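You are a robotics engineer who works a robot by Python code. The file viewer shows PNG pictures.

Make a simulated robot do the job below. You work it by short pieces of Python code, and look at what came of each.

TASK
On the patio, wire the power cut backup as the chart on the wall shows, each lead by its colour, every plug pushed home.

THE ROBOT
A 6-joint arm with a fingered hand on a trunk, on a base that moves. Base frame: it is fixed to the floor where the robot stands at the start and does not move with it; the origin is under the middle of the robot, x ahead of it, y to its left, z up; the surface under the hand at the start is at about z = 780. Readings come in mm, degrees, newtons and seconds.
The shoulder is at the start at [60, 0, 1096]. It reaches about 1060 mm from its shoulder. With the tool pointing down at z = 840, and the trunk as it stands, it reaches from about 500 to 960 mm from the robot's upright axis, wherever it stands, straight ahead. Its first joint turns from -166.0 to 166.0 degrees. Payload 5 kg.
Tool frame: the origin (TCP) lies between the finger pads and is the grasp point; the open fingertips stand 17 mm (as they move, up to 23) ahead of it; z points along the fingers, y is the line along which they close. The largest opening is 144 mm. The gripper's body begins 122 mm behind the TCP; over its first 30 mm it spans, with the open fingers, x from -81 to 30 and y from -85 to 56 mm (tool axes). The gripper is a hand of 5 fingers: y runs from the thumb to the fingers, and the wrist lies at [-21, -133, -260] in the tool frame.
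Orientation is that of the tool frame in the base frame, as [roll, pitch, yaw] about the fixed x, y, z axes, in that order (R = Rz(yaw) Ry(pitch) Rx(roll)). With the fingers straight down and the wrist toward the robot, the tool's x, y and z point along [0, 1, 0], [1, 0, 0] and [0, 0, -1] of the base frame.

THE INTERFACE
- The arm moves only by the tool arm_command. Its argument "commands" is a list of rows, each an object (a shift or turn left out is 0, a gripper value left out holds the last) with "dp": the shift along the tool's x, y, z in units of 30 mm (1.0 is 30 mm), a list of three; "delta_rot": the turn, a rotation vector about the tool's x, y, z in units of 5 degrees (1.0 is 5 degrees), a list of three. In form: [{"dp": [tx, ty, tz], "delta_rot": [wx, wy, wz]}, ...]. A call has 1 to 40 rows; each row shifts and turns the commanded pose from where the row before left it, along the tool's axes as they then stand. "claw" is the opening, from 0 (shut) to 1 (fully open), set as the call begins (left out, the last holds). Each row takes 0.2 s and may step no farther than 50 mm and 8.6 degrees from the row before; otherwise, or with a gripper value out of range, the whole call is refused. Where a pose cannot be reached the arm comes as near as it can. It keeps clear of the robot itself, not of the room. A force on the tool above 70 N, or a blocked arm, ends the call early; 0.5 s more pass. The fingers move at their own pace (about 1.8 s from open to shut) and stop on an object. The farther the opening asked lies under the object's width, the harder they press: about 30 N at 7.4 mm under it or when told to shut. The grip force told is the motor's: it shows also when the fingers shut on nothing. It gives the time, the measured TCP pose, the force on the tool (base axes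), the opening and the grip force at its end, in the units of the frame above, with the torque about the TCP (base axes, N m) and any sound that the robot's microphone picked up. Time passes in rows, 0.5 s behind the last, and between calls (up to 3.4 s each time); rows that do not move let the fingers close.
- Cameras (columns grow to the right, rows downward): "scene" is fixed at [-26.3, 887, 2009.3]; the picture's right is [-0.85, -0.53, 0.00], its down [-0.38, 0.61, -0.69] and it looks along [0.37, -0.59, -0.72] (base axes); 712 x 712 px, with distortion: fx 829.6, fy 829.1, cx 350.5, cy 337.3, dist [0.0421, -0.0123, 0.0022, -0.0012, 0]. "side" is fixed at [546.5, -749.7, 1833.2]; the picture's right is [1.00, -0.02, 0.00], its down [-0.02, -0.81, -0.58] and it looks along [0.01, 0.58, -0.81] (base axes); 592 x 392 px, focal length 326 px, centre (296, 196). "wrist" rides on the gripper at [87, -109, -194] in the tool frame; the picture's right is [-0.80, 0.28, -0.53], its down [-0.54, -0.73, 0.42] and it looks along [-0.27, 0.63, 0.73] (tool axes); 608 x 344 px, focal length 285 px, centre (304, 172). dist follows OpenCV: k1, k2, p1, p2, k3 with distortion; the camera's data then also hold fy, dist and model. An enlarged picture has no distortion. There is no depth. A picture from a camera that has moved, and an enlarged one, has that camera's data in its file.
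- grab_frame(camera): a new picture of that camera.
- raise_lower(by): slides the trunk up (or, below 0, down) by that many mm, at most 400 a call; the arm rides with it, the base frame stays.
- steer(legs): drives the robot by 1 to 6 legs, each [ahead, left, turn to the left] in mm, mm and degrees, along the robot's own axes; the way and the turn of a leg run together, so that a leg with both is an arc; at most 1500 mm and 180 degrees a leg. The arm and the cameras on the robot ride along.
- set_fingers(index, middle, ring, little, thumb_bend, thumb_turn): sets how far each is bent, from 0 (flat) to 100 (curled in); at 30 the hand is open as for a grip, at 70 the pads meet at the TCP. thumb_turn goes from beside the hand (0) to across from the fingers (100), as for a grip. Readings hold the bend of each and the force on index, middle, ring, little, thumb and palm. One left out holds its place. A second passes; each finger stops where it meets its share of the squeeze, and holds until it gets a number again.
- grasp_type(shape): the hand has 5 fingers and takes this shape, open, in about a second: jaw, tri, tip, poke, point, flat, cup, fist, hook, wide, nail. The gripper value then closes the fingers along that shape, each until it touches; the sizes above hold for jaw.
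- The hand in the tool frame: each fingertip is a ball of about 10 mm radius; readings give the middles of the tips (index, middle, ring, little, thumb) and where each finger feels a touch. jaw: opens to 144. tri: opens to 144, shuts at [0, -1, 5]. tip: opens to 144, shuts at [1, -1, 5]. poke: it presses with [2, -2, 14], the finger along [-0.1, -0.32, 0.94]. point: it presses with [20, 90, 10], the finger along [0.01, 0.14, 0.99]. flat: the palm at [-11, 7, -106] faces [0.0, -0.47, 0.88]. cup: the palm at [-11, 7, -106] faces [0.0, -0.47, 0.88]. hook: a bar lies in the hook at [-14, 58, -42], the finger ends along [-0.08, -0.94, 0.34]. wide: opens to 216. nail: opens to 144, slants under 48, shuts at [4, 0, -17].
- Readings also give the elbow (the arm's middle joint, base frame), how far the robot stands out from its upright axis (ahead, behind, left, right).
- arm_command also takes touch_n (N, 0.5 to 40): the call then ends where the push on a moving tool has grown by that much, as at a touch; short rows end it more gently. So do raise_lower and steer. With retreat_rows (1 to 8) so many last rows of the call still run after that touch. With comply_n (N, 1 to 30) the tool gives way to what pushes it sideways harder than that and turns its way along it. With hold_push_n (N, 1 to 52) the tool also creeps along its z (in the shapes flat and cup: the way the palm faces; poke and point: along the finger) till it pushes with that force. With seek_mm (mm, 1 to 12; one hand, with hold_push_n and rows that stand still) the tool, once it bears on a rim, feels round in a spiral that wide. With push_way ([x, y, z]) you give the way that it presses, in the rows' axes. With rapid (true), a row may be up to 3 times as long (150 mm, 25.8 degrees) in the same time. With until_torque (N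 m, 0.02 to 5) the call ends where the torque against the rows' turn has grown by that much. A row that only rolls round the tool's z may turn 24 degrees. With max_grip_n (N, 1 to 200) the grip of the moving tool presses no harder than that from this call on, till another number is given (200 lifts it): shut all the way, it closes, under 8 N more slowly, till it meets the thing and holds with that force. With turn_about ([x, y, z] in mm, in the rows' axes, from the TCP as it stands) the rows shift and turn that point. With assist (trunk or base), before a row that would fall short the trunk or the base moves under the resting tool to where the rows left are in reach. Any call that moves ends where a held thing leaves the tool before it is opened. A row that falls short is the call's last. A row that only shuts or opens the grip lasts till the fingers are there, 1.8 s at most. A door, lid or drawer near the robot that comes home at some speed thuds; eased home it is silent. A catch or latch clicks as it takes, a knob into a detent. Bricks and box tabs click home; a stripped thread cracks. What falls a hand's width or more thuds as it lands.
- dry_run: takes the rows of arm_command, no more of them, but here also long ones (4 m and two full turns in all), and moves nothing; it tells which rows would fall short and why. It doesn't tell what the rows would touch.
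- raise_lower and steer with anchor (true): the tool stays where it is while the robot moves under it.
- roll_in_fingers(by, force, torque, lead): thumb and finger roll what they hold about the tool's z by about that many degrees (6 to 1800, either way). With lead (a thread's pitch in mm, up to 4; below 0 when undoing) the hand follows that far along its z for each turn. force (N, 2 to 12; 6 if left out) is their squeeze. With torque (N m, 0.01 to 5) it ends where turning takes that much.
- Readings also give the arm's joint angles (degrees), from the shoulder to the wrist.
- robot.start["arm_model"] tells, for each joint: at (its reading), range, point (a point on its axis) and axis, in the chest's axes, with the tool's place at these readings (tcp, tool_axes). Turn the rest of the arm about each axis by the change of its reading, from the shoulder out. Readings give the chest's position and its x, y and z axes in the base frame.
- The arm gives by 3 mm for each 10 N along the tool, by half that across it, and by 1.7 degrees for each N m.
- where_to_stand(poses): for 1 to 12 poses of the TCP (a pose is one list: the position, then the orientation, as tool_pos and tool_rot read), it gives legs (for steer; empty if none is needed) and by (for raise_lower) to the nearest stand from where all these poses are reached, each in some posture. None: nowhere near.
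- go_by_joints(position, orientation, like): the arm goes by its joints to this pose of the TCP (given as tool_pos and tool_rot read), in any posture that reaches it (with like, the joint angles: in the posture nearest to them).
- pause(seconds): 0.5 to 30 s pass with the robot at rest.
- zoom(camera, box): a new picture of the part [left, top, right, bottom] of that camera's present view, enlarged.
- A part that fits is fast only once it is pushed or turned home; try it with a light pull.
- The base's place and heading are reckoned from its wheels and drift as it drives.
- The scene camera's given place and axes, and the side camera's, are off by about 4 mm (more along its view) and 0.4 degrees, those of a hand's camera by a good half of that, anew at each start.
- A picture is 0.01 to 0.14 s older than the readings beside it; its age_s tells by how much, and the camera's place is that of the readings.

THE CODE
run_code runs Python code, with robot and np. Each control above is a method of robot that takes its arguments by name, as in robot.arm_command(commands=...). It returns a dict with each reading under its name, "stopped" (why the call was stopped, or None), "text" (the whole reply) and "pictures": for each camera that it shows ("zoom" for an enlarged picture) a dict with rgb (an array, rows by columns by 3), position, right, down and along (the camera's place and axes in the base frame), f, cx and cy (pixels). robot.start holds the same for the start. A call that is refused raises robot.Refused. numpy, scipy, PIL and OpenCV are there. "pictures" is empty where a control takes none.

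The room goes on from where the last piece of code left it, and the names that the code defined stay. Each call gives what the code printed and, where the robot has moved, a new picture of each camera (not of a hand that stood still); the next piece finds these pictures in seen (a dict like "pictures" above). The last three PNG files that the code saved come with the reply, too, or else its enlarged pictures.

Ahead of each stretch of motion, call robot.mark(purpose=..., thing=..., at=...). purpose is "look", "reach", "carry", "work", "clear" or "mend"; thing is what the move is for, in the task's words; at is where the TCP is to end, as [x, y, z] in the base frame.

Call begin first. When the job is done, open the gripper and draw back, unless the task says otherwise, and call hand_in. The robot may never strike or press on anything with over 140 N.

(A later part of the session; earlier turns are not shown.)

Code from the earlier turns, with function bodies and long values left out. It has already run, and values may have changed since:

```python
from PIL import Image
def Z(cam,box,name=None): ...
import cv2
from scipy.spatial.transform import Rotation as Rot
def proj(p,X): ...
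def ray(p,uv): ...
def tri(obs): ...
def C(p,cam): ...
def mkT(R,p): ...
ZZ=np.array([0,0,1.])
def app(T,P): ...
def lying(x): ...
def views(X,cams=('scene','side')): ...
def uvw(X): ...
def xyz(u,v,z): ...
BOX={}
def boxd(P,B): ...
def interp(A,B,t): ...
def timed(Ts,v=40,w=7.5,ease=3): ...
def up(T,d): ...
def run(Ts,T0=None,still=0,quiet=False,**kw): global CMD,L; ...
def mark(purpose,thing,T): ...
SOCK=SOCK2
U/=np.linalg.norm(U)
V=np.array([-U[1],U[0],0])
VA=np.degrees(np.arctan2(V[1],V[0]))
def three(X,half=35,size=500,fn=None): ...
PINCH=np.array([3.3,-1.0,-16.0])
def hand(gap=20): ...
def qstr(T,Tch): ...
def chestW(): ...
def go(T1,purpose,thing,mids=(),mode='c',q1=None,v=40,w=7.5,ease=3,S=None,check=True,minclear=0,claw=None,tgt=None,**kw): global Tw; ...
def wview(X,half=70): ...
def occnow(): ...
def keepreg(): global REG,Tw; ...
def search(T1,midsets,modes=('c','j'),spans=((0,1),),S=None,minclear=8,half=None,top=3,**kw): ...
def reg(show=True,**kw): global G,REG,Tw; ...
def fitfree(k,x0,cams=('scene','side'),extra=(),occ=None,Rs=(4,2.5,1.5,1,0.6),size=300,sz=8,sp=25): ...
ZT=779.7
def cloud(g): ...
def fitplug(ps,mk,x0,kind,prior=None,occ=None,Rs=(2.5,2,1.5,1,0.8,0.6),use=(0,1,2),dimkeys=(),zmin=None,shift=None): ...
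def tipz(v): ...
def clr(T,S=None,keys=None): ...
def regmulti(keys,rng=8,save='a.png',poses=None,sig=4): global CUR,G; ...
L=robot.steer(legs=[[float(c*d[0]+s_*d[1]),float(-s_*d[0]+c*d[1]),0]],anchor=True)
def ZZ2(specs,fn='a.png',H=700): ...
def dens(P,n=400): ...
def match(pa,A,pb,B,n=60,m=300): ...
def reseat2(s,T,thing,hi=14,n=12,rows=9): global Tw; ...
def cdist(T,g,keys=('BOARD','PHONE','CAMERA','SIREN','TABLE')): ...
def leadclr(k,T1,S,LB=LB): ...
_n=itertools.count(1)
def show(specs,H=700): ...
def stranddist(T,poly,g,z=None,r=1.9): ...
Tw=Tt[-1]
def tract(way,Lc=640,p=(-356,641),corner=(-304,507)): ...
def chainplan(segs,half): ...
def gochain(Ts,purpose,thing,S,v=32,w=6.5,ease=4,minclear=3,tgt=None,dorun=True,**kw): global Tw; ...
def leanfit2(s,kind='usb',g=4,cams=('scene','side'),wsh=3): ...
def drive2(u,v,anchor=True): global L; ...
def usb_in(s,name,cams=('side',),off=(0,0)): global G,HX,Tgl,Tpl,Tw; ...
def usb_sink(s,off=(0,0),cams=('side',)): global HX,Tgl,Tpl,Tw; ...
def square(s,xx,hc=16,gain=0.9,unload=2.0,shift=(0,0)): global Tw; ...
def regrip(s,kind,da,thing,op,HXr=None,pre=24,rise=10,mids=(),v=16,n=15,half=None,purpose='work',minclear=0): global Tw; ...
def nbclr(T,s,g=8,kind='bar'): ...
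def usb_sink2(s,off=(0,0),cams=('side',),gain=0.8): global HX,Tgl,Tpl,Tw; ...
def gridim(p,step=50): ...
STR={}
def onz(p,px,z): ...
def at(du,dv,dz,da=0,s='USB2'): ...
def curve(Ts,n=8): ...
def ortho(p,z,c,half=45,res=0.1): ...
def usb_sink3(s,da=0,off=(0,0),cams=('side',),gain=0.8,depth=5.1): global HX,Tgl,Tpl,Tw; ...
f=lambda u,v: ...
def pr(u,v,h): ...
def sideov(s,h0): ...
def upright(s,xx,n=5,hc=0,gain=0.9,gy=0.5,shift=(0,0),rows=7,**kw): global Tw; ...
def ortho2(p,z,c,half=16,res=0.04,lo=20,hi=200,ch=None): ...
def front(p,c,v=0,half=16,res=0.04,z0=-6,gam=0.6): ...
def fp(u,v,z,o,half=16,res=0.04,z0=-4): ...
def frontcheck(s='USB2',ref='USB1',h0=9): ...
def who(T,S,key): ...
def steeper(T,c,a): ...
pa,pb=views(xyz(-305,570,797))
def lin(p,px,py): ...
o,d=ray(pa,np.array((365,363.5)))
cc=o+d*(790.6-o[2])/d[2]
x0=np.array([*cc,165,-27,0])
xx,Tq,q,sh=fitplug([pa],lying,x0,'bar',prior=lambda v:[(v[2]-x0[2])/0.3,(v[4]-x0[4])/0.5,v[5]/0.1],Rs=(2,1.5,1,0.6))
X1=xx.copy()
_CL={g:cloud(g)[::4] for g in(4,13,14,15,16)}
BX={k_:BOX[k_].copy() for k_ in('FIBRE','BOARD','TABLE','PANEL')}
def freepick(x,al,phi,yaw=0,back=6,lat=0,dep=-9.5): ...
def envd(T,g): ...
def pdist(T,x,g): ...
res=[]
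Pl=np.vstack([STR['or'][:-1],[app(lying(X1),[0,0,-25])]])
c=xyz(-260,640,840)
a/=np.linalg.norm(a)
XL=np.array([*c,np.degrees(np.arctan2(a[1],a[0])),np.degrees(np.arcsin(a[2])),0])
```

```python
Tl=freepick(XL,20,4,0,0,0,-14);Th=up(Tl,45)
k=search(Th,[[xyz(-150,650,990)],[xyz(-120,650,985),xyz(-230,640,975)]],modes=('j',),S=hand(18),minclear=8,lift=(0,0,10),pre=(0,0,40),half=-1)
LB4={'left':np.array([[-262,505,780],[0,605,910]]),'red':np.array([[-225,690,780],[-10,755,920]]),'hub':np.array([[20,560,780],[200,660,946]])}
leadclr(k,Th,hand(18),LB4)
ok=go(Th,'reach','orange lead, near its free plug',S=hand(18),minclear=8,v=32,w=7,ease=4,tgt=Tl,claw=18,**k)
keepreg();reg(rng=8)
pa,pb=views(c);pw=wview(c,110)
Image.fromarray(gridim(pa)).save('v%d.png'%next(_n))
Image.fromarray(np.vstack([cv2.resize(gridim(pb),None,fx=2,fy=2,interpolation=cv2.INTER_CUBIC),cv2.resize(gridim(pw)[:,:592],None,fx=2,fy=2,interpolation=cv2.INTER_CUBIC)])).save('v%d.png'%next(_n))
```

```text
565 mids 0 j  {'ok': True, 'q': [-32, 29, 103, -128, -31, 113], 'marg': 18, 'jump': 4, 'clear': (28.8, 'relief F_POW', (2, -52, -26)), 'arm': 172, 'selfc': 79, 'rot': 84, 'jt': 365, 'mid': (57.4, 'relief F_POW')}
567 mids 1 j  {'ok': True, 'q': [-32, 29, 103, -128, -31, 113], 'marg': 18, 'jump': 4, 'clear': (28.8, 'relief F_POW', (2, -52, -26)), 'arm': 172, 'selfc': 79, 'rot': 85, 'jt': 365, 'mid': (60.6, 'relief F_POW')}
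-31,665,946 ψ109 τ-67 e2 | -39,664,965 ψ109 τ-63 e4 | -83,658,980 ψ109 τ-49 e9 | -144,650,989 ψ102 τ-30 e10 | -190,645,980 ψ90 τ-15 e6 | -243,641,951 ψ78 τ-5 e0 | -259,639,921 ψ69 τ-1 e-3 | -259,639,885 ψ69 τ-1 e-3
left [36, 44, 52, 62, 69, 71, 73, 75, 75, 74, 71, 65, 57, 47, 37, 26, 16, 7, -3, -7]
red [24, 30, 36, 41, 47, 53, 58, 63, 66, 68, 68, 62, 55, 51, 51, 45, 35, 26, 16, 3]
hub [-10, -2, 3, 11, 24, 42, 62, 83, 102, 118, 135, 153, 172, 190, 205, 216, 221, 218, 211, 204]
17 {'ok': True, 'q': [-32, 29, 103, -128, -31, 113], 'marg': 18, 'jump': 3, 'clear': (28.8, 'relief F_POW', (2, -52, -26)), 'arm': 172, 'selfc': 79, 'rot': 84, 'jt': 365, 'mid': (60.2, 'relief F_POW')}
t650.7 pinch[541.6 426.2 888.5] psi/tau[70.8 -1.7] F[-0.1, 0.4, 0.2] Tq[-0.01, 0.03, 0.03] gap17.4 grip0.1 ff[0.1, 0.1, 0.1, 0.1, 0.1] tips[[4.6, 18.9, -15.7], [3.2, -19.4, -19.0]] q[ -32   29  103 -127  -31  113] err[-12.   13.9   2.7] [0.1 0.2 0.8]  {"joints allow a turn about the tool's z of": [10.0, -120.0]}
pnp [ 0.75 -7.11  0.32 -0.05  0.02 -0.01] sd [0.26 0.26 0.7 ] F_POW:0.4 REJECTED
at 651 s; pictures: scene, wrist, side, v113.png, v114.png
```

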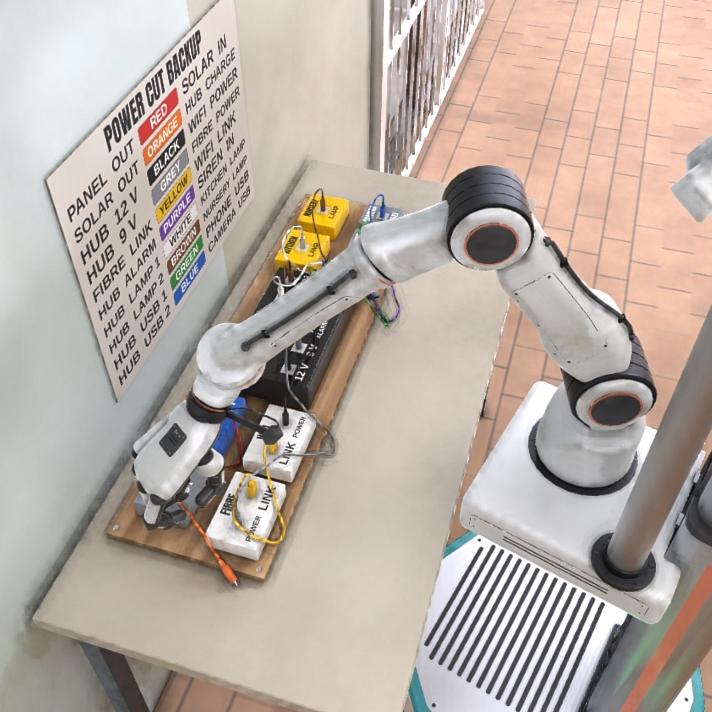

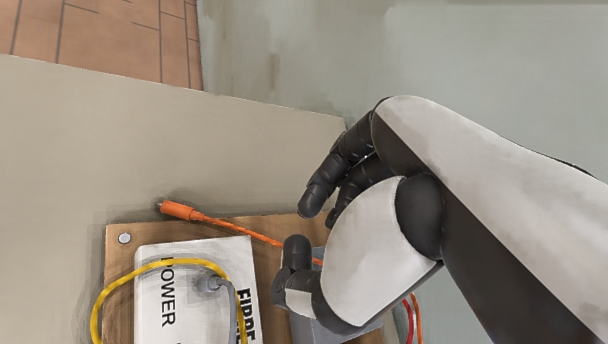

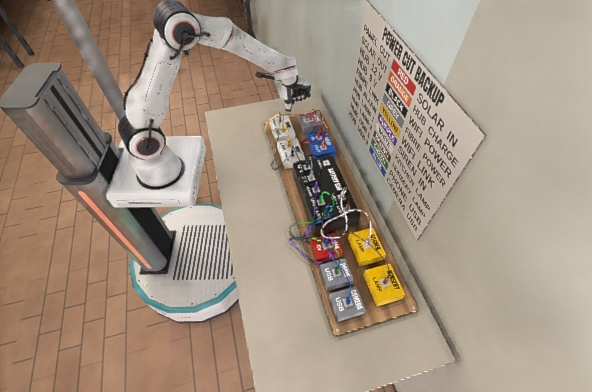

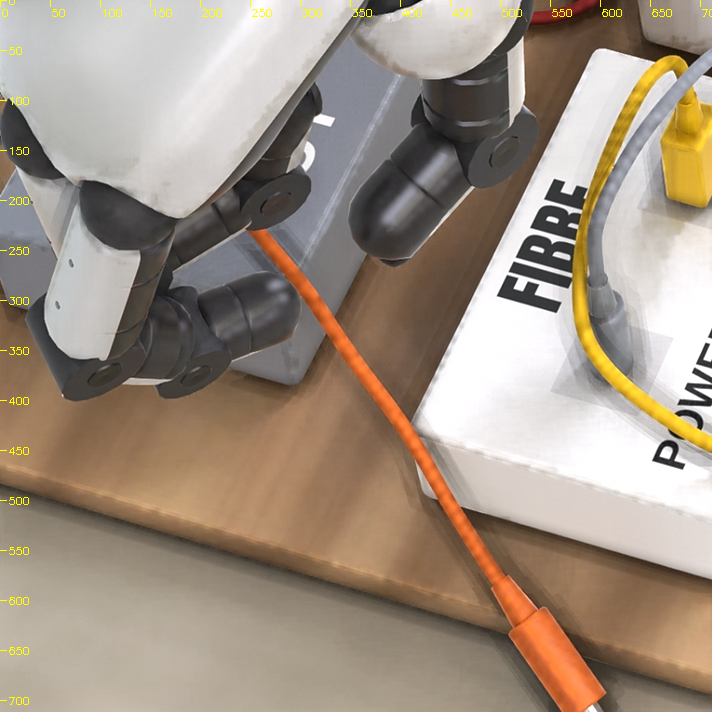

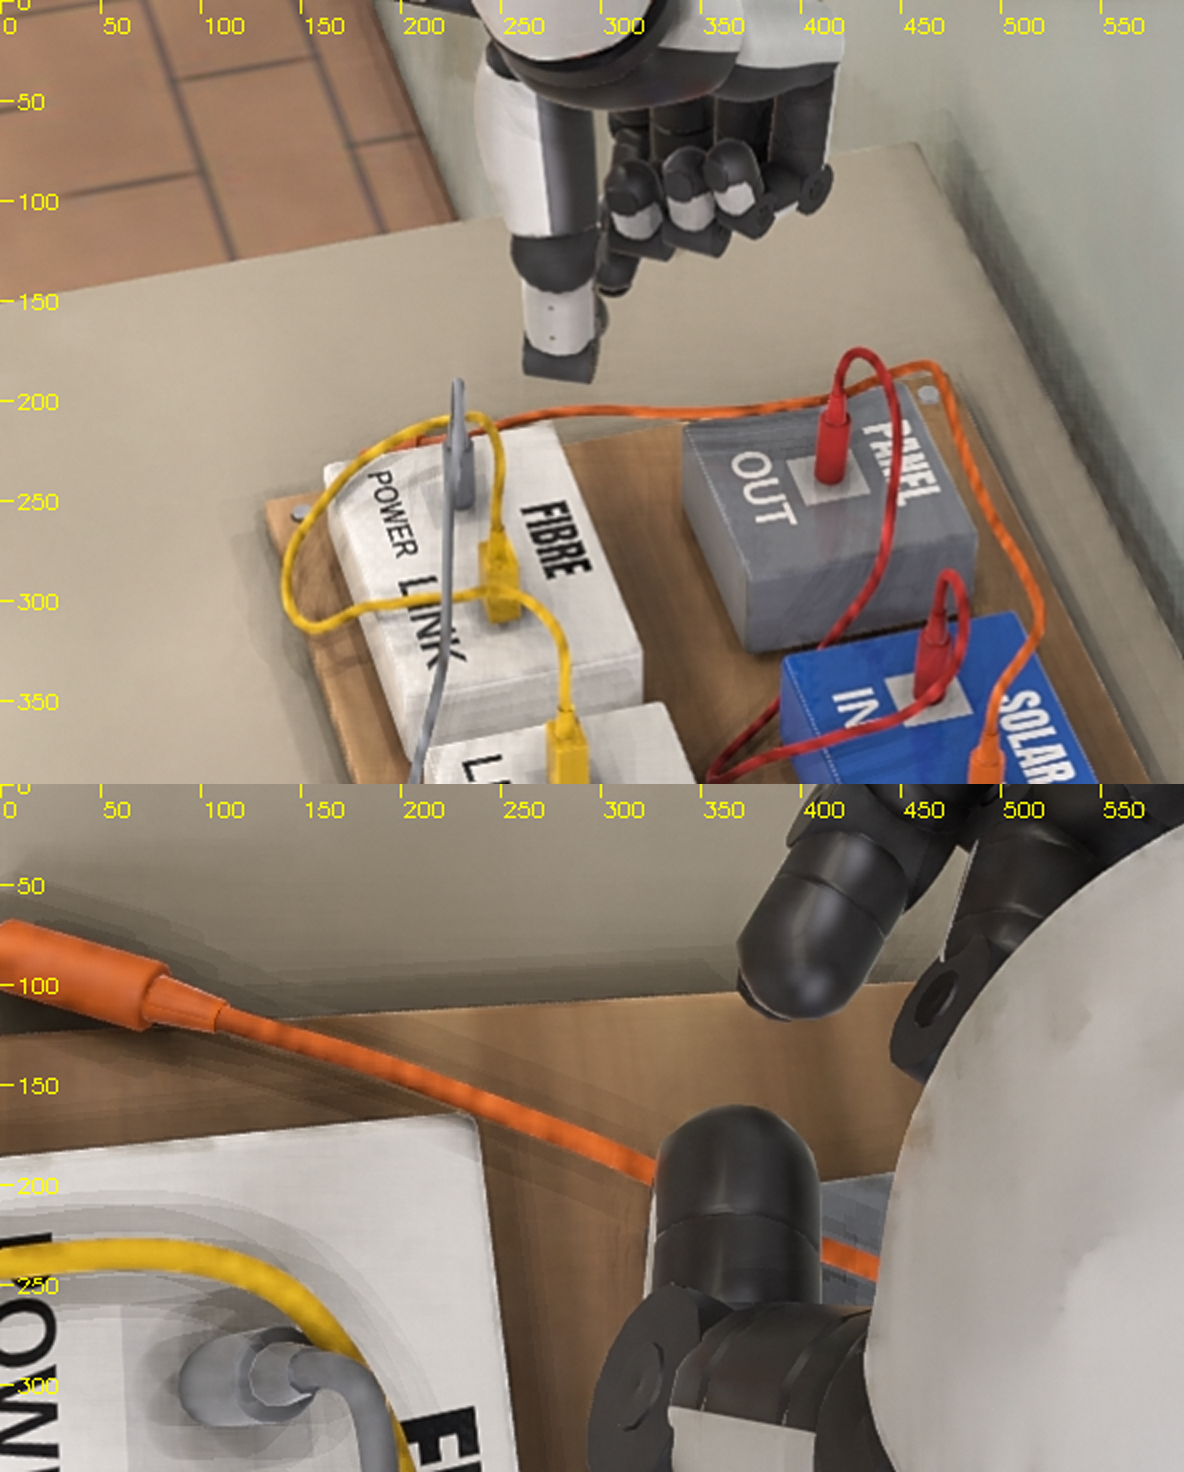

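```python
CUR='or';regmulti(['or1'],poses={'or1':X1},rng=8,save='v%d.png'%next(_n),sig=3)
A=[(500,584),(470,535),(440,487),(410,440),(380,398),(350,357),(320,315),(290,272),(256,233)]
B=[(222,218),(240,214),(260,208.5),(280,205.5),(305,205),(330,206),(355,206.5),(380,205),(400,202),(412,199)]
P,D=match(pa,np.array(A,float),pb,np.array(B,float),n=12)
np.set_printoptions(precision=1);print(np.array([np.r_[uvw(p_),d_] for p_,d_ in zip(P,D)]).T);np.set_printoptions(precision=2)
pw=wview(c,110);print(proj(pw,P).round(0).tolist())
```

```text
or1 [-1.4 -1.8] [(152, 0.78)]; 
regmulti [-1.76  1.27  0.17  0.01  0.02 -0.01] res [-0.1 -0.1] offset [  9.74 -13.49  -3.27]
[[-293.3 -288.3 -283.4 -278.7 -273.7 -268.6 -263.2 -257.7 -251.9 -245.9 -240.2 -235. ]
 [ 588.7  596.4  603.8  611.1  618.7  626.7  635.4  644.4  653.3  662.2  671.2  681.2]
 [ 804.8  809.5  814.5  819.7  824.4  828.4  831.3  833.8  836.2  838.5  840.8  842.7]
 [   0.3    0.2    0.2    0.1    0.2    0.1    0.1    0.1    0.1    0.     0.2    0. ]]
[[106.0, 106.0], [135.0, 116.0], [163.0, 126.0], [191.0, 135.0], [220.0, 145.0], [249.0, 156.0], [279.0, 169.0], [309.0, 181.0], [339.0, 195.0], [368.0, 209.0], [397.0, 222.0], [426.0, 233.0]]
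at 651 s; pictures: v115.png
```

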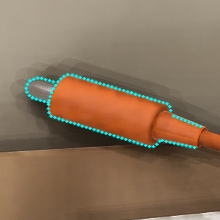

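```python
c=xyz(-254.5,650,835);a=P[5]-P[10];a/=np.linalg.norm(a)
XL=np.array([*c,np.degrees(np.arctan2(a[1],a[0])),np.degrees(np.arcsin(a[2])),0]);print(XL[3:])
Tl=freepick(XL,13,5,0,0,0,-13.5);print(envd(Tl,18),envd(Tl,4),clr(Tl,hand(18))[:3],qstr(Tl,chestW()).split(' / ')[-1])
if min(envd(Tl,18).values())>3:
    Ts=[interp(Tw,up(Tl,18),t) for t in np.linspace(0,1,5)]+[up(Tl,9),Tl]
    mark('reach','orange lead, near its free plug',Tl);run(timed(Ts,v=12,w=4,ease=2),T0=Tw,quiet=True);keepreg();print(uvw(app(Tw,PINCH)-app(Tl,PINCH)),L['force'],L.get('touch'))
    three(c,half=45,size=520,fn='v%d.png'%next(_n));
```

```text
[161.98 -13.23   0.  ]
{'FIBRE': 10.1, 'BOARD': 34.3, 'TABLE': 46.0, 'PANEL': 11.6, 'FPOW': 26.6, 'PPLUG': 2.2} {'FIBRE': 12.8, 'BOARD': 34.9, 'TABLE': 46.6, 'PANEL': 10.0, 'FPOW': 26.7, 'PPLUG': 2.2} [(8.3, 'FIBRE'), (8.6, 'PANEL'), (9.4, 'relief PANEL')] [-31, 36, 99, -124, -31, 108] self91 arm179
at 651 s; pictures: none, as the robot has not moved
```

```python
Tl=freepick(XL,9,5,0,0,0,-13.5);print(envd(Tl,18),envd(Tl,4),clr(Tl,hand(18))[:3],qstr(Tl,chestW()).split(' / ')[-1])
if min(envd(Tl,18).values())>3:
    Ts=[interp(Tw,up(Tl,18),t) for t in np.linspace(0,1,5)]+[up(Tl,9),Tl]
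    mark('reach','orange lead, near its free plug',Tl);run(timed(Ts,v=12,w=4,ease=2),T0=Tw,quiet=True);keepreg();print(uvw(app(Tw,PINCH)-app(Tl,PINCH)),L['force'],L.get('touch'))
    three(c,half=45,size=520,fn='v%d.png'%next(_n));
```

```text
{'FIBRE': 10.4, 'BOARD': 34.4, 'TABLE': 46.1, 'PANEL': 11.3, 'FPOW': 25.3, 'PPLUG': 4.6} {'FIBRE': 12.8, 'BOARD': 35.0, 'TABLE': 46.7, 'PANEL': 10.1, 'FPOW': 25.8, 'PPLUG': 4.6} [(8.4, 'FIBRE'), (8.6, 'PANEL'), (13.5, 'relief PANEL')] [-32, 35, 102, -125, -26, 105] self97 arm193
[ 1.4  -1.43  0.91] [-1.1, 0.2, -1.7] None
at 652 s; pictures: scene, wrist, side, v116.png
```

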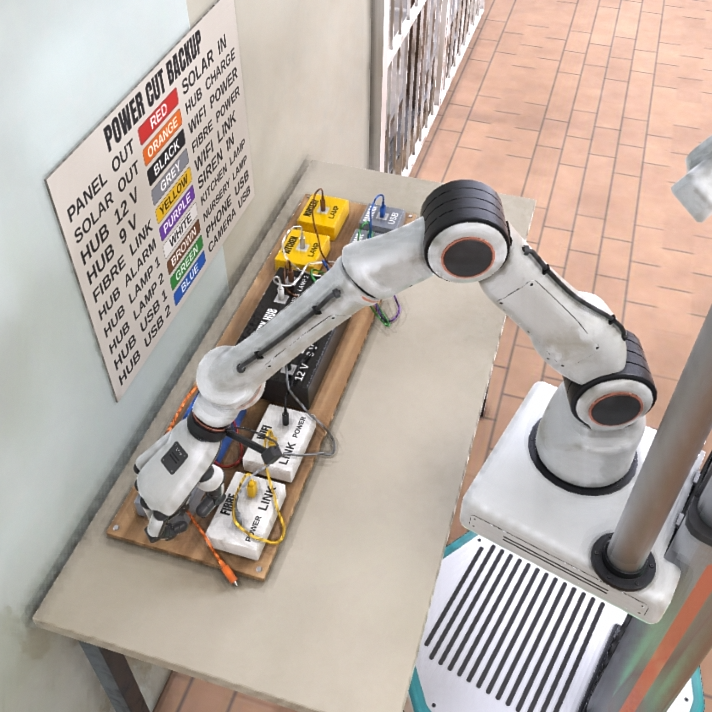

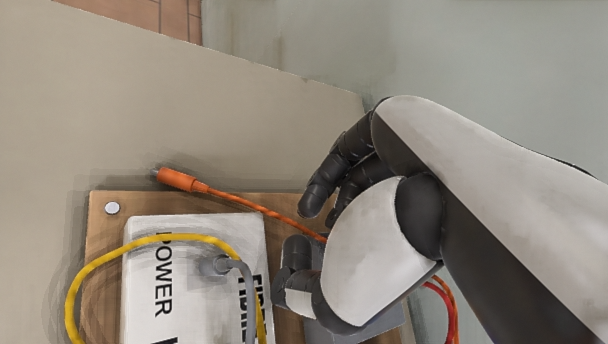

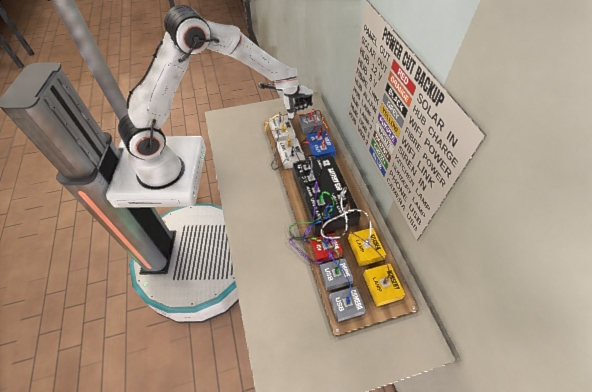

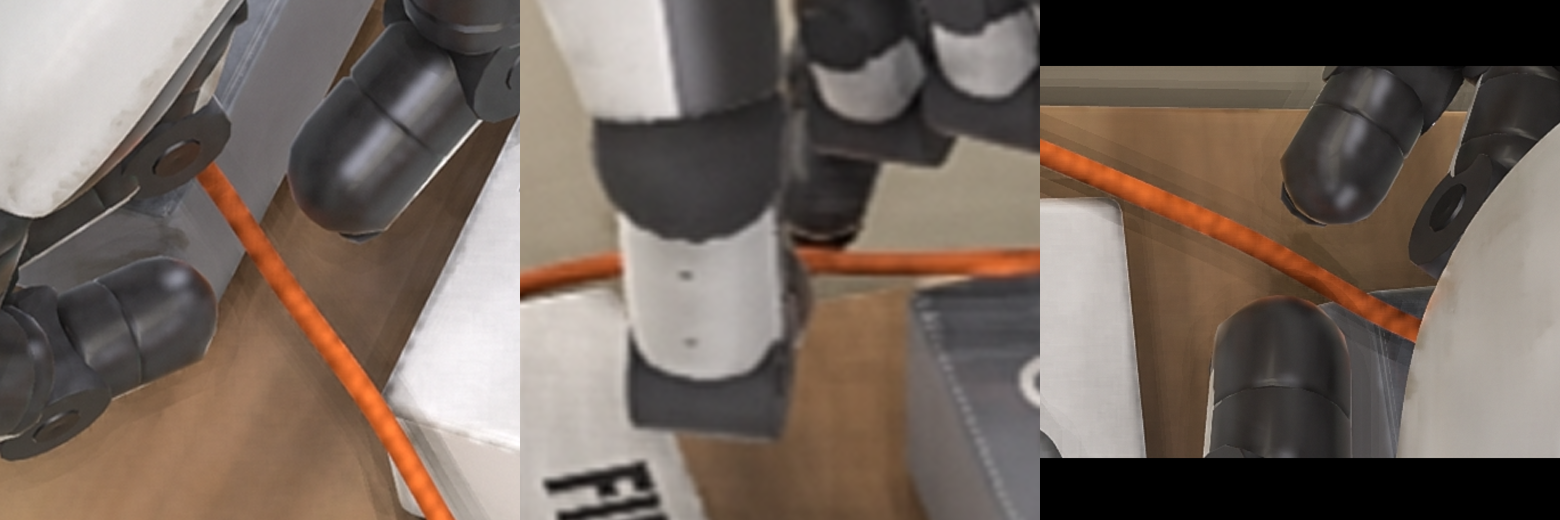

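```python
def swung(u,v,z,yaw,pitch,phi):
    x=np.array([*xyz(u,v,z),XL[3]+yaw,pitch,0]);return freepick(x,9+(XL[4]-pitch)*0-(pitch-XL[4])*0,phi,0,0,0,-13.5)
way=[Tl,swung(-260,651,845,-2,-12,6),swung(-280,654,846,-8,-11,8),swung(-300,657,836,-15,-12,11),swung(-308,658,826,-17,-13,13)]
for T in way: print(envd(T,2+2),qstr(T,chestW()).split(' / ')[-1])
assert min(min(envd(T,4).values()) for T in way)>2.5
run([Tw]*3,T0=Tw,claw=0,max_grip_n=7);keepreg();print(L.get('touch'))
if L.get('touch'):
    mark('carry','free orange plug, off the board edge onto the open table',way[-1])
    way[0]=Tw;run(timed(curve(way),v=12,w=4,ease=2),T0=Tw);keepreg()
show([('scene',(120,480,280,640)),('side',(255,95,325,145))],H=650)
```

```text
{'FIBRE': 12.8, 'BOARD': 35.0, 'TABLE': 46.7, 'PANEL': 10.1, 'FPOW': 25.8, 'PPLUG': 4.6} [-32, 35, 102, -125, -26, 105] self97 arm193
{'FIBRE': 19.8, 'BOARD': 44.9, 'TABLE': 56.6, 'PANEL': 15.1, 'FPOW': 23.4, 'PPLUG': 7.9} [-33, 34, 100, -131, -28, 114] self96 arm189
{'FIBRE': 22.4, 'BOARD': 45.4, 'TABLE': 57.1, 'PANEL': 24.7, 'FPOW': 24.0, 'PPLUG': 20.5} [-36, 35, 98, -143, -26, 134] self100 arm186
{'FIBRE': 19.3, 'BOARD': 36.4, 'TABLE': 46.2, 'PANEL': 35.1, 'FPOW': 40.0, 'PPLUG': 35.7} [-40, 38, 94, -162, -26, 161]x self109 arm187
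{'FIBRE': 13.5, 'BOARD': 28.1, 'TABLE': 34.7, 'PANEL': 29.7, 'FPOW': 46.5, 'PPLUG': 43.4} [-41, 40, 92, -170, -28, 172]x self113 arm184
t653.8 pinch[554.3 421.4 841.1] psi/tau[71.3 -4.4] F[0.2, -1.0, 0.2] Tq[0.03, 0.01, -0.05] gap0.0 grip6.7 ff[0.0, 0.0, 0.1, 0.0, 0.0] tips[[6.3, 7.1, -15.0], [3.7, -11.2, -18.2]] q[ -32   34  102 -126  -26  105] err[-9.3 13.4  3.2] [-0.1 -0.   0.6]  {'mean force': [-0.11, 0.09, -0.05], "joints allow a turn about the tool's z of": [10.0, -110.0]}
None
at 654 s; pictures: scene, wrist, side, v117.png
```

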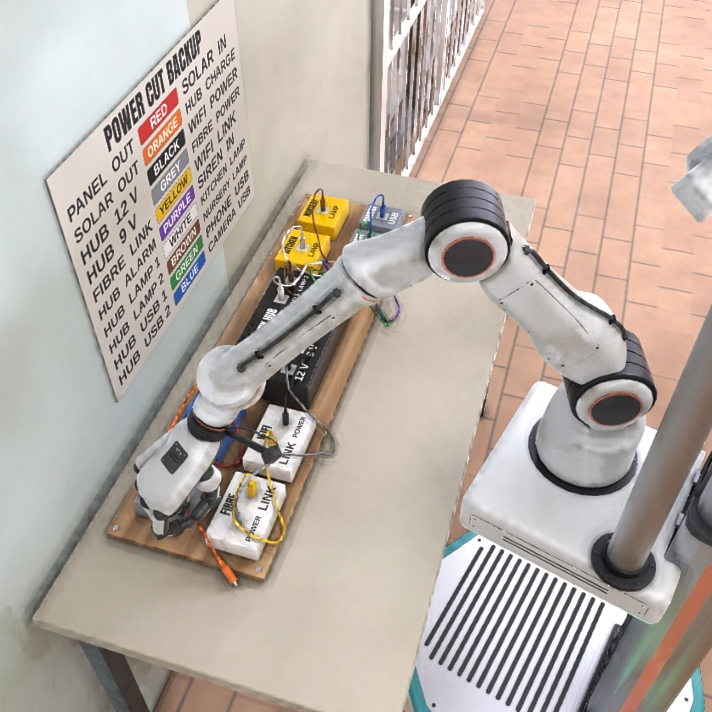

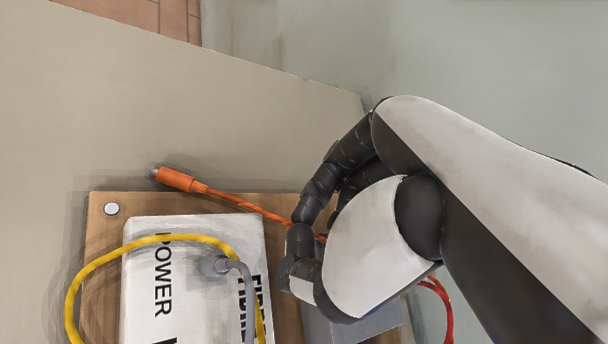

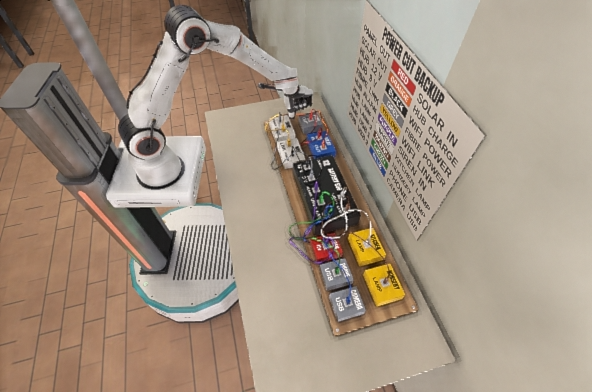

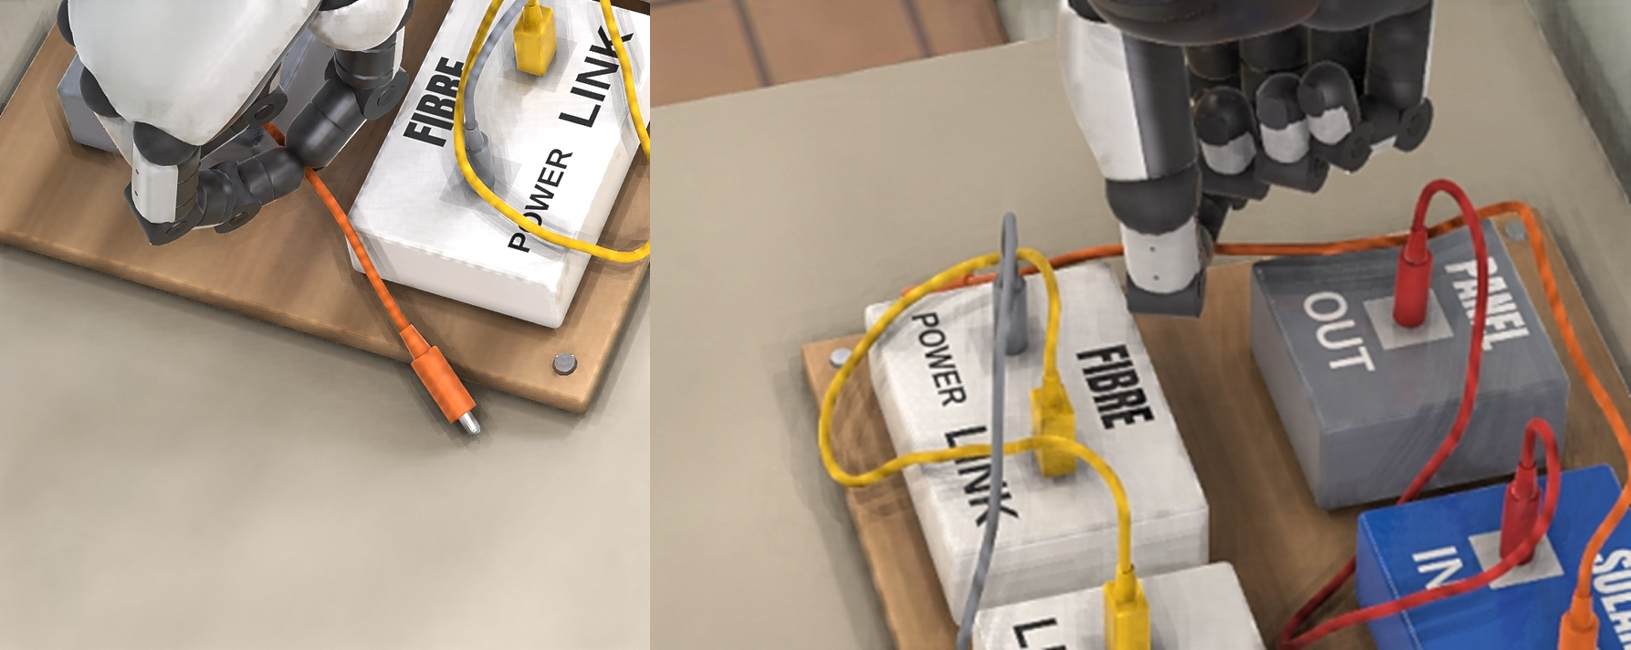

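```python
def swung(u,v,z,yaw,al,phi):
    x=np.array([*xyz(u,v,z),XL[3]+yaw,XL[4],0]);return freepick(x,al,phi,0,0,0,-13.5)
way=[Tl,swung(-258,650,852,-1,10,5),swung(-275,651,860,-5,13,4),swung(-298,653,852,-10,16,3),swung(-306,653,838,-12,17,3)]
for T in way: print(envd(T,4),qstr(T,chestW()).split(' / ')[-1])
assert min(min(envd(T,4).values()) for T in way)>2.5
mark('carry','free orange plug, off the board edge onto the open table',way[-1])
way[0]=Tw;run(timed(curve(way),v=12,w=4,ease=2),T0=Tw);keepreg()
show([('scene',(120,480,280,640)),('side',(255,95,325,145))],H=650)
```

```text
{'FIBRE': 12.8, 'BOARD': 35.0, 'TABLE': 46.7, 'PANEL': 10.1, 'FPOW': 25.8, 'PPLUG': 4.6} [-32, 35, 102, -125, -26, 105] self97 arm193
{'FIBRE': 24.5, 'BOARD': 52.1, 'TABLE': 63.8, 'PANEL': 19.1, 'FPOW': 23.7, 'PPLUG': 11.4} [-32, 33, 101, -128, -28, 111] self95 arm191
{'FIBRE': 31.6, 'BOARD': 60.2, 'TABLE': 71.9, 'PANEL': 30.9, 'FPOW': 21.2, 'PPLUG': 22.3} [-33, 33, 100, -128, -29, 116] self95 arm189
{'FIBRE': 27.8, 'BOARD': 52.0, 'TABLE': 63.6, 'PANEL': 40.1, 'FPOW': 32.6, 'PPLUG': 32.4} [-35, 35, 99, -125, -26, 120] self98 arm189
{'FIBRE': 15.3, 'BOARD': 38.3, 'TABLE': 49.5, 'PANEL': 31.6, 'FPOW': 36.4, 'PPLUG': 37.0} [-36, 37, 99, -124, -24, 120] self100 arm190
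t655.8 pinch[545.2 474.1 841.4] psi/tau[60.3  3.8] F[0.0, -0.4, 1.1] Tq[0.01, -0.01, -0.01] gap0.0 grip6.3 ff[0.0, 0.0, 0.0, 0.0, 0.1] tips[[6.3, 7.1, -15.0], [3.7, -11.2, -18.2]] q[ -35   37   99 -123  -24  118] err[-9.4 13.8  1.9] [-0.   0.1  1. ]  {"joints allow a turn about the tool's z of": [10.0, -100.0]}
at 656 s; pictures: scene, wrist, side, v118.png
```

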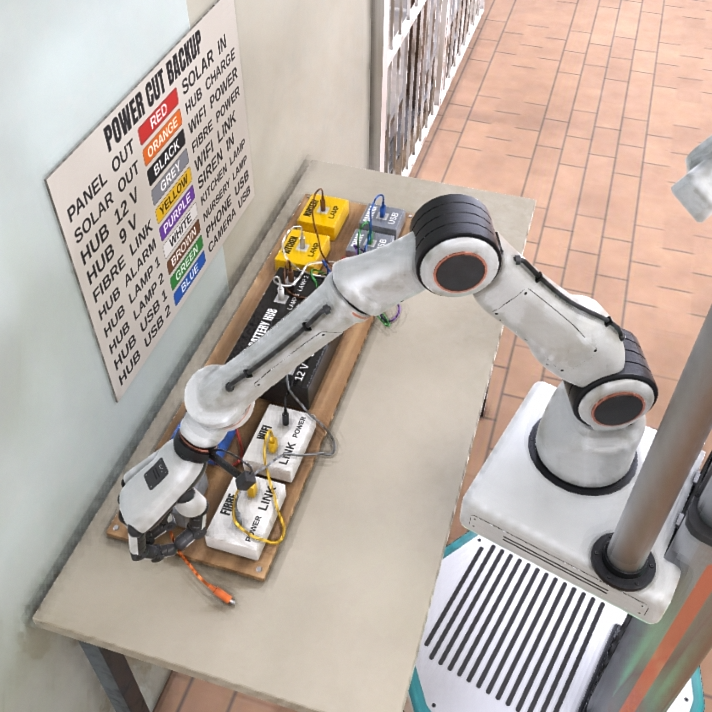

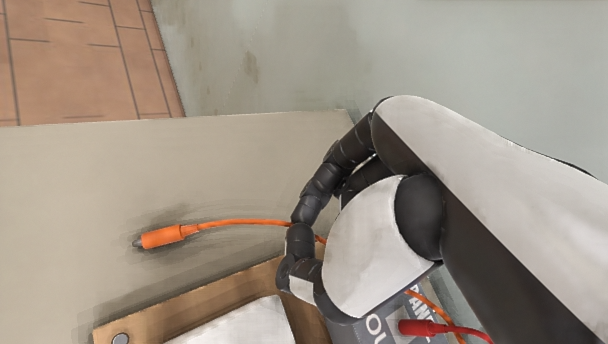

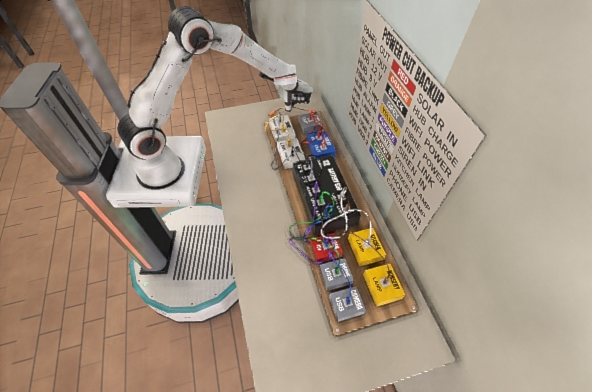

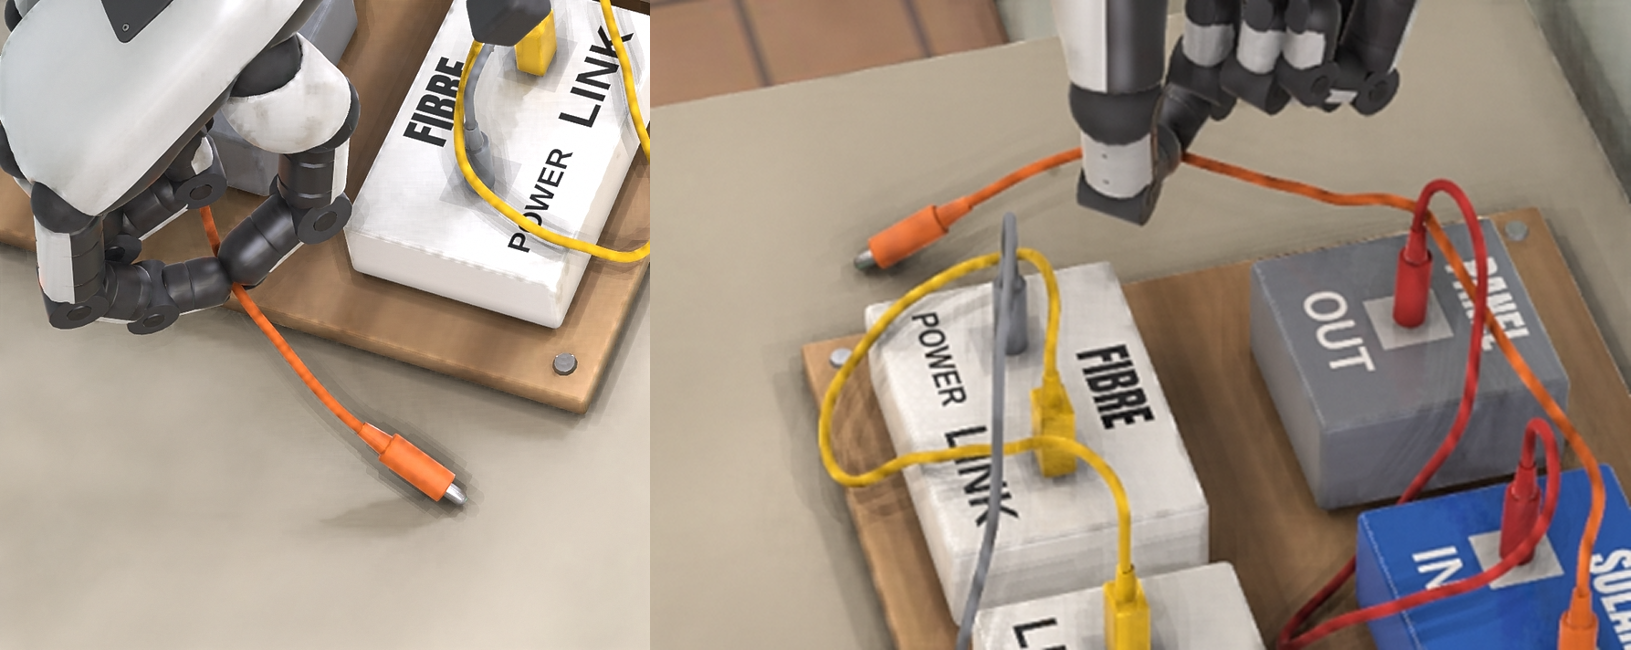

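```python
pa=C(Z('scene',(120,480,280,640)),'scene');pb=C(Z('side',(255,95,325,145)),'side');print(pa['rgb'].shape,pb['rgb'].shape)
ka=712/650;kb=392/650
r_=tri([(pa,np.array((388,447.))*ka),(pb,np.array((938-650,218.))*kb)]);f_=tri([(pa,np.array((446,488.))*ka),(pb,np.array((877-650,251.))*kb)]);print(uvw(r_[0]),r_[1],uvw(f_[0]),f_[1])
r_,f_=r_[0],f_[0];a=(f_-r_)/np.linalg.norm(f_-r_);c=(r_+f_)/2
x0=[*c,np.degrees(np.arctan2(a[1],a[0])),np.degrees(np.arcsin(a[2])),0]
X1,im=fitfree('or1',x0,occ=occnow(),size=450);Image.fromarray(im).save('v%d.png'%next(_n))
for x in(X1,np.array([X1[0],X1[1],784.9,X1[3],0,0])):
    for phi in(0,6,12,18):
        T=freepick(x,26,phi,0,6.5,0,-10);print(phi,envd(T,15))
```

```text
(712, 712, 3) (392, 592, 3)
[-337.36  577.63  797.15] [0.028469302559797533, 0.028469302559905447] [-340.59  554.15  784.23] [0.5323587587759897, 0.5323587587760633]
or1 [ 462.56  470.29  790.47 -172.59  -29.16   -0.  ] uv [-338.85  565.96  790.47] ang -97 [(150, 0.99), (140, 0.99)]
0 {'FIBRE': 4.5, 'BOARD': 3.6, 'TABLE': 7.5, 'PANEL': 72.0, 'FPOW': 31.6, 'PPLUG': 128.7}
6 {'FIBRE': 6.5, 'BOARD': 7.4, 'TABLE': 6.5, 'PANEL': 73.3, 'FPOW': 37.9, 'PPLUG': 129.9}
12 {'FIBRE': 8.7, 'BOARD': 11.1, 'TABLE': 4.5, 'PANEL': 74.3, 'FPOW': 39.8, 'PPLUG': 131.1}
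18 {'FIBRE': 11.5, 'BOARD': 14.6, 'TABLE': 0.4, 'PANEL': 75.2, 'FPOW': 42.6, 'PPLUG': 132.2}
0 {'FIBRE': -0.5, 'BOARD': -9.1, 'TABLE': -2.2, 'PANEL': 63.4, 'FPOW': 27.9, 'PPLUG': 121.1}
6 {'FIBRE': 4.7, 'BOARD': -4.3, 'TABLE': -2.8, 'PANEL': 64.4, 'FPOW': 33.7, 'PPLUG': 123.5}
12 {'FIBRE': 7.1, 'BOARD': 0.5, 'TABLE': -6.8, 'PANEL': 65.5, 'FPOW': 39.4, 'PPLUG': 125.2}
18 {'FIBRE': 9.5, 'BOARD': 5.2, 'TABLE': -11.2, 'PANEL': 66.6, 'FPOW': 42.3, 'PPLUG': 126.1}
at 656 s; pictures: v119.png
```

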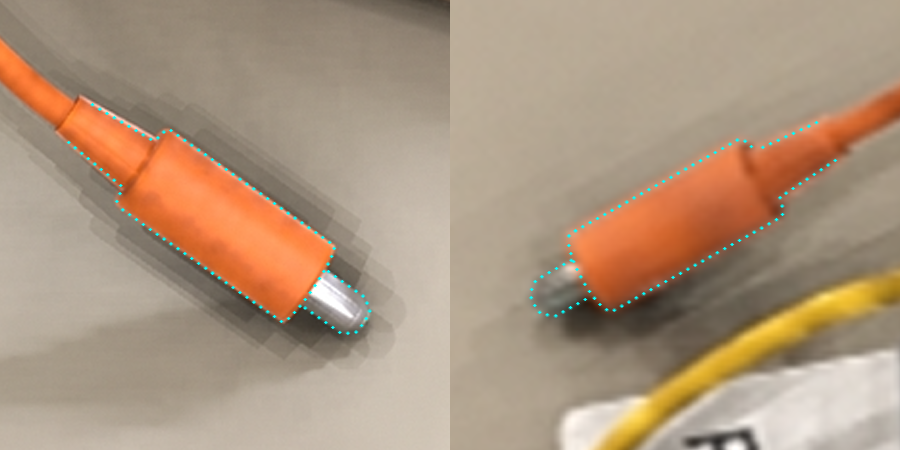

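```python
way=[Tw,swung(-320,657,846,-12,18,3),swung(-336,661,842,-12,19,3),swung(-341,659,824,-12,20,3)]
for T in way: print(envd(T,4),envd(T,16),qstr(T,chestW()).split(' / ')[-1])
assert min(min(envd(T,4).values()) for T in way)>2.5
mark('carry','free orange plug, off the board edge onto the open table',way[-1])
run(timed(curve(way),v=11,w=4,ease=2),T0=Tw);keepreg()
show([('scene',(120,480,280,640)),('side',(255,90,325,140))],H=650)
```

```text
{'FIBRE': 13.2, 'BOARD': 36.4, 'TABLE': 47.5, 'PANEL': 29.9, 'FPOW': 36.3, 'PPLUG': 37.0} {'FIBRE': 12.4, 'BOARD': 36.5, 'TABLE': 47.3, 'PANEL': 29.9, 'FPOW': 30.4, 'PPLUG': 37.0} [-35, 37, 99, -122, -24, 118] self100 arm190
{'FIBRE': 25.1, 'BOARD': 48.7, 'TABLE': 57.4, 'PANEL': 43.6, 'FPOW': 49.2, 'PPLUG': 49.3} {'FIBRE': 23.5, 'BOARD': 48.1, 'TABLE': 57.1, 'PANEL': 43.6, 'FPOW': 43.3, 'PPLUG': 49.3} [-36, 37, 96, -126, -26, 125] self99 arm183
{'FIBRE': 30.6, 'BOARD': 50.6, 'TABLE': 53.2, 'PANEL': 45.1, 'FPOW': 62.9, 'PPLUG': 64.4} {'FIBRE': 27.5, 'BOARD': 48.8, 'TABLE': 52.9, 'PANEL': 45.1, 'FPOW': 57.0, 'PPLUG': 64.4} [-37, 39, 94, -126, -27, 127] self99 arm176
{'FIBRE': 24.6, 'BOARD': 33.9, 'TABLE': 35.1, 'PANEL': 34.3, 'FPOW': 64.1, 'PPLUG': 69.0} {'FIBRE': 19.8, 'BOARD': 34.0, 'TABLE': 34.8, 'PANEL': 34.3, 'FPOW': 58.2, 'PPLUG': 69.0} [-37, 41, 93, -122, -26, 123] self99 arm175
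t658.0 pinch[542.9 508.6 828.3] psi/tau[60.   6.9] F[1.7, -3.2, 2.8] Tq[-0.02, 0.04, 0.0] gap0.0 grip6.6 ff[0.1, 0.1, 0.0, 0.1, 0.0] tips[[6.2, 6.7, -15.1], [3.7, -11.2, -18.2]] q[ -37   42   93 -122  -26  123] err[-8.8 12.9  3. ] [-0.1  0.2  0.7]  {"joints allow a turn about the tool's z of": [10.0, -80.0]}
at 658 s; pictures: scene, wrist, side, v120.png
```

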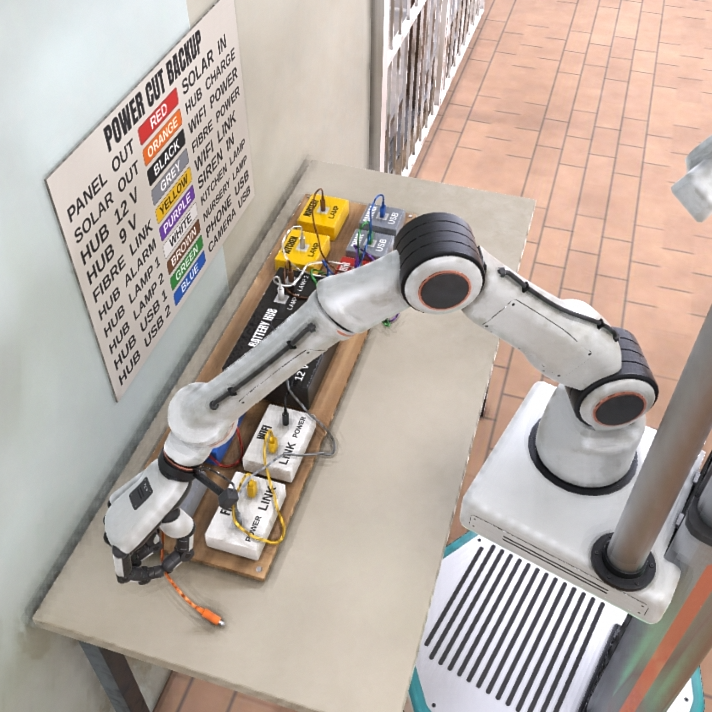

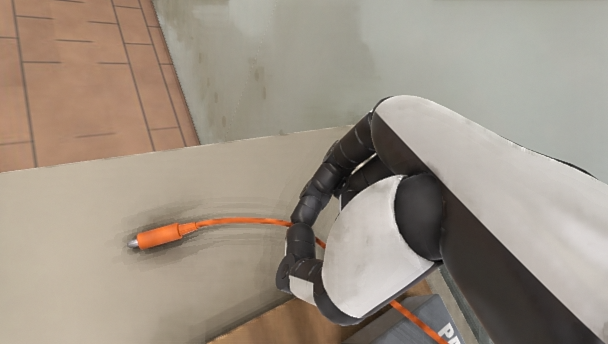

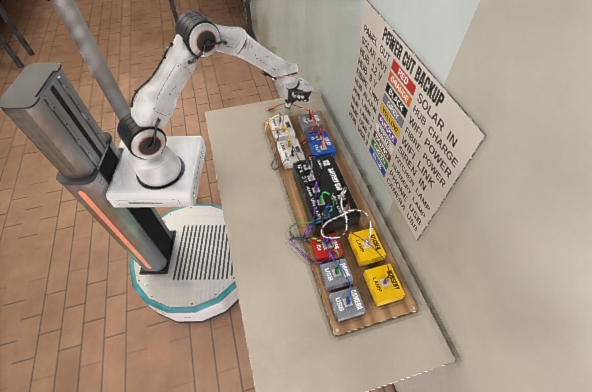

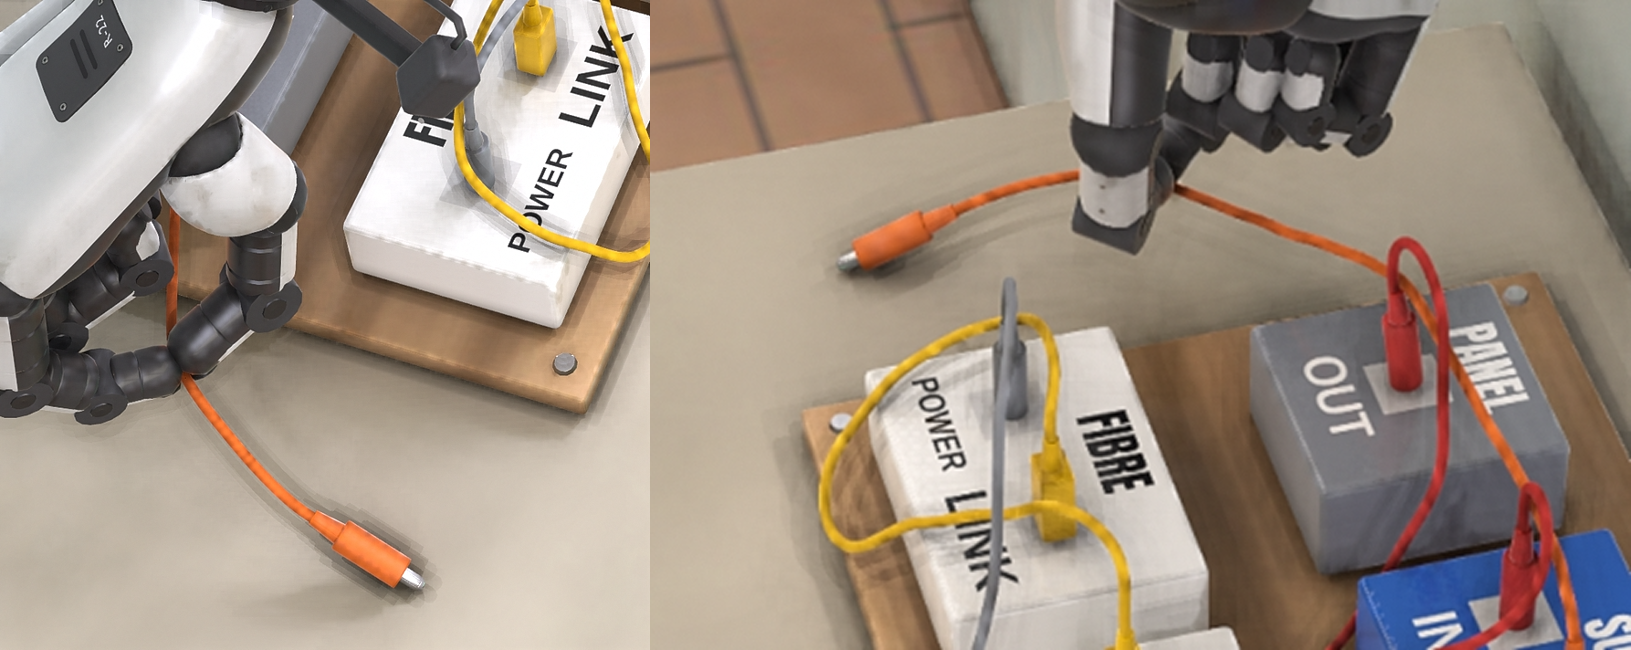

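```python
dirb=(xyz(-212,725,860)-xyz(-341,659,824));dirb/=np.linalg.norm(dirb)
T1=up(Tw,12*dirb);mark('mend','slacken the orange lead',T1)
run([interp(Tw,T1,t) for t in(0.25,0.55,0.85,1)],T0=Tw);keepreg()
T2=up(T1,-8*ZZ-3*V);T3=up(T1,8*ZZ-14*V-6*U)
mark('clear','orange lead',T3);run([interp(T1,T2,0.5),T2,T2,interp(T2,T3,0.5),T3],T0=T1,claw=16/144);keepreg()
show([('scene',(120,480,280,640)),('side',(255,90,335,150))],H=650)
```

```text
t659.3 pinch[548.6 500.4 832.8] psi/tau[60.   6.9] F[-0.8, -0.8, 0.2] Tq[0.05, 0.0, -0.02] gap0.0 grip7.0 ff[0.0, 0.0, 0.0, 0.0, 0.1] tips[[6.2, 6.7, -15.1], [3.7, -11.2, -18.2]] q[ -36   41   93 -122  -27  123] err[-11.   14.4   4.3] [-0.1  0.1  0.8]  {"joints allow a turn about the tool's z of": [10.0, -80.0]}
t660.8 pinch[533.6 504.2 840.7] psi/tau[60.   6.9] F[0.2, 0.3, -0.2] Tq[-0.03, 0.01, 0.02] gap17.2 grip0.1 ff[0.0, 0.0, 0.0, 0.1, 0.1] tips[[4.5, 18.4, -15.5], [3.4, -19.2, -17.5]] q[ -37   39   96 -123  -26  123] err[-11.   16.1   4.2] [-0.   0.1  0.8]  {"joints allow a turn about the tool's z of": [10.0, -90.0]}
at 661 s; pictures: scene, wrist, side, v121.png
```

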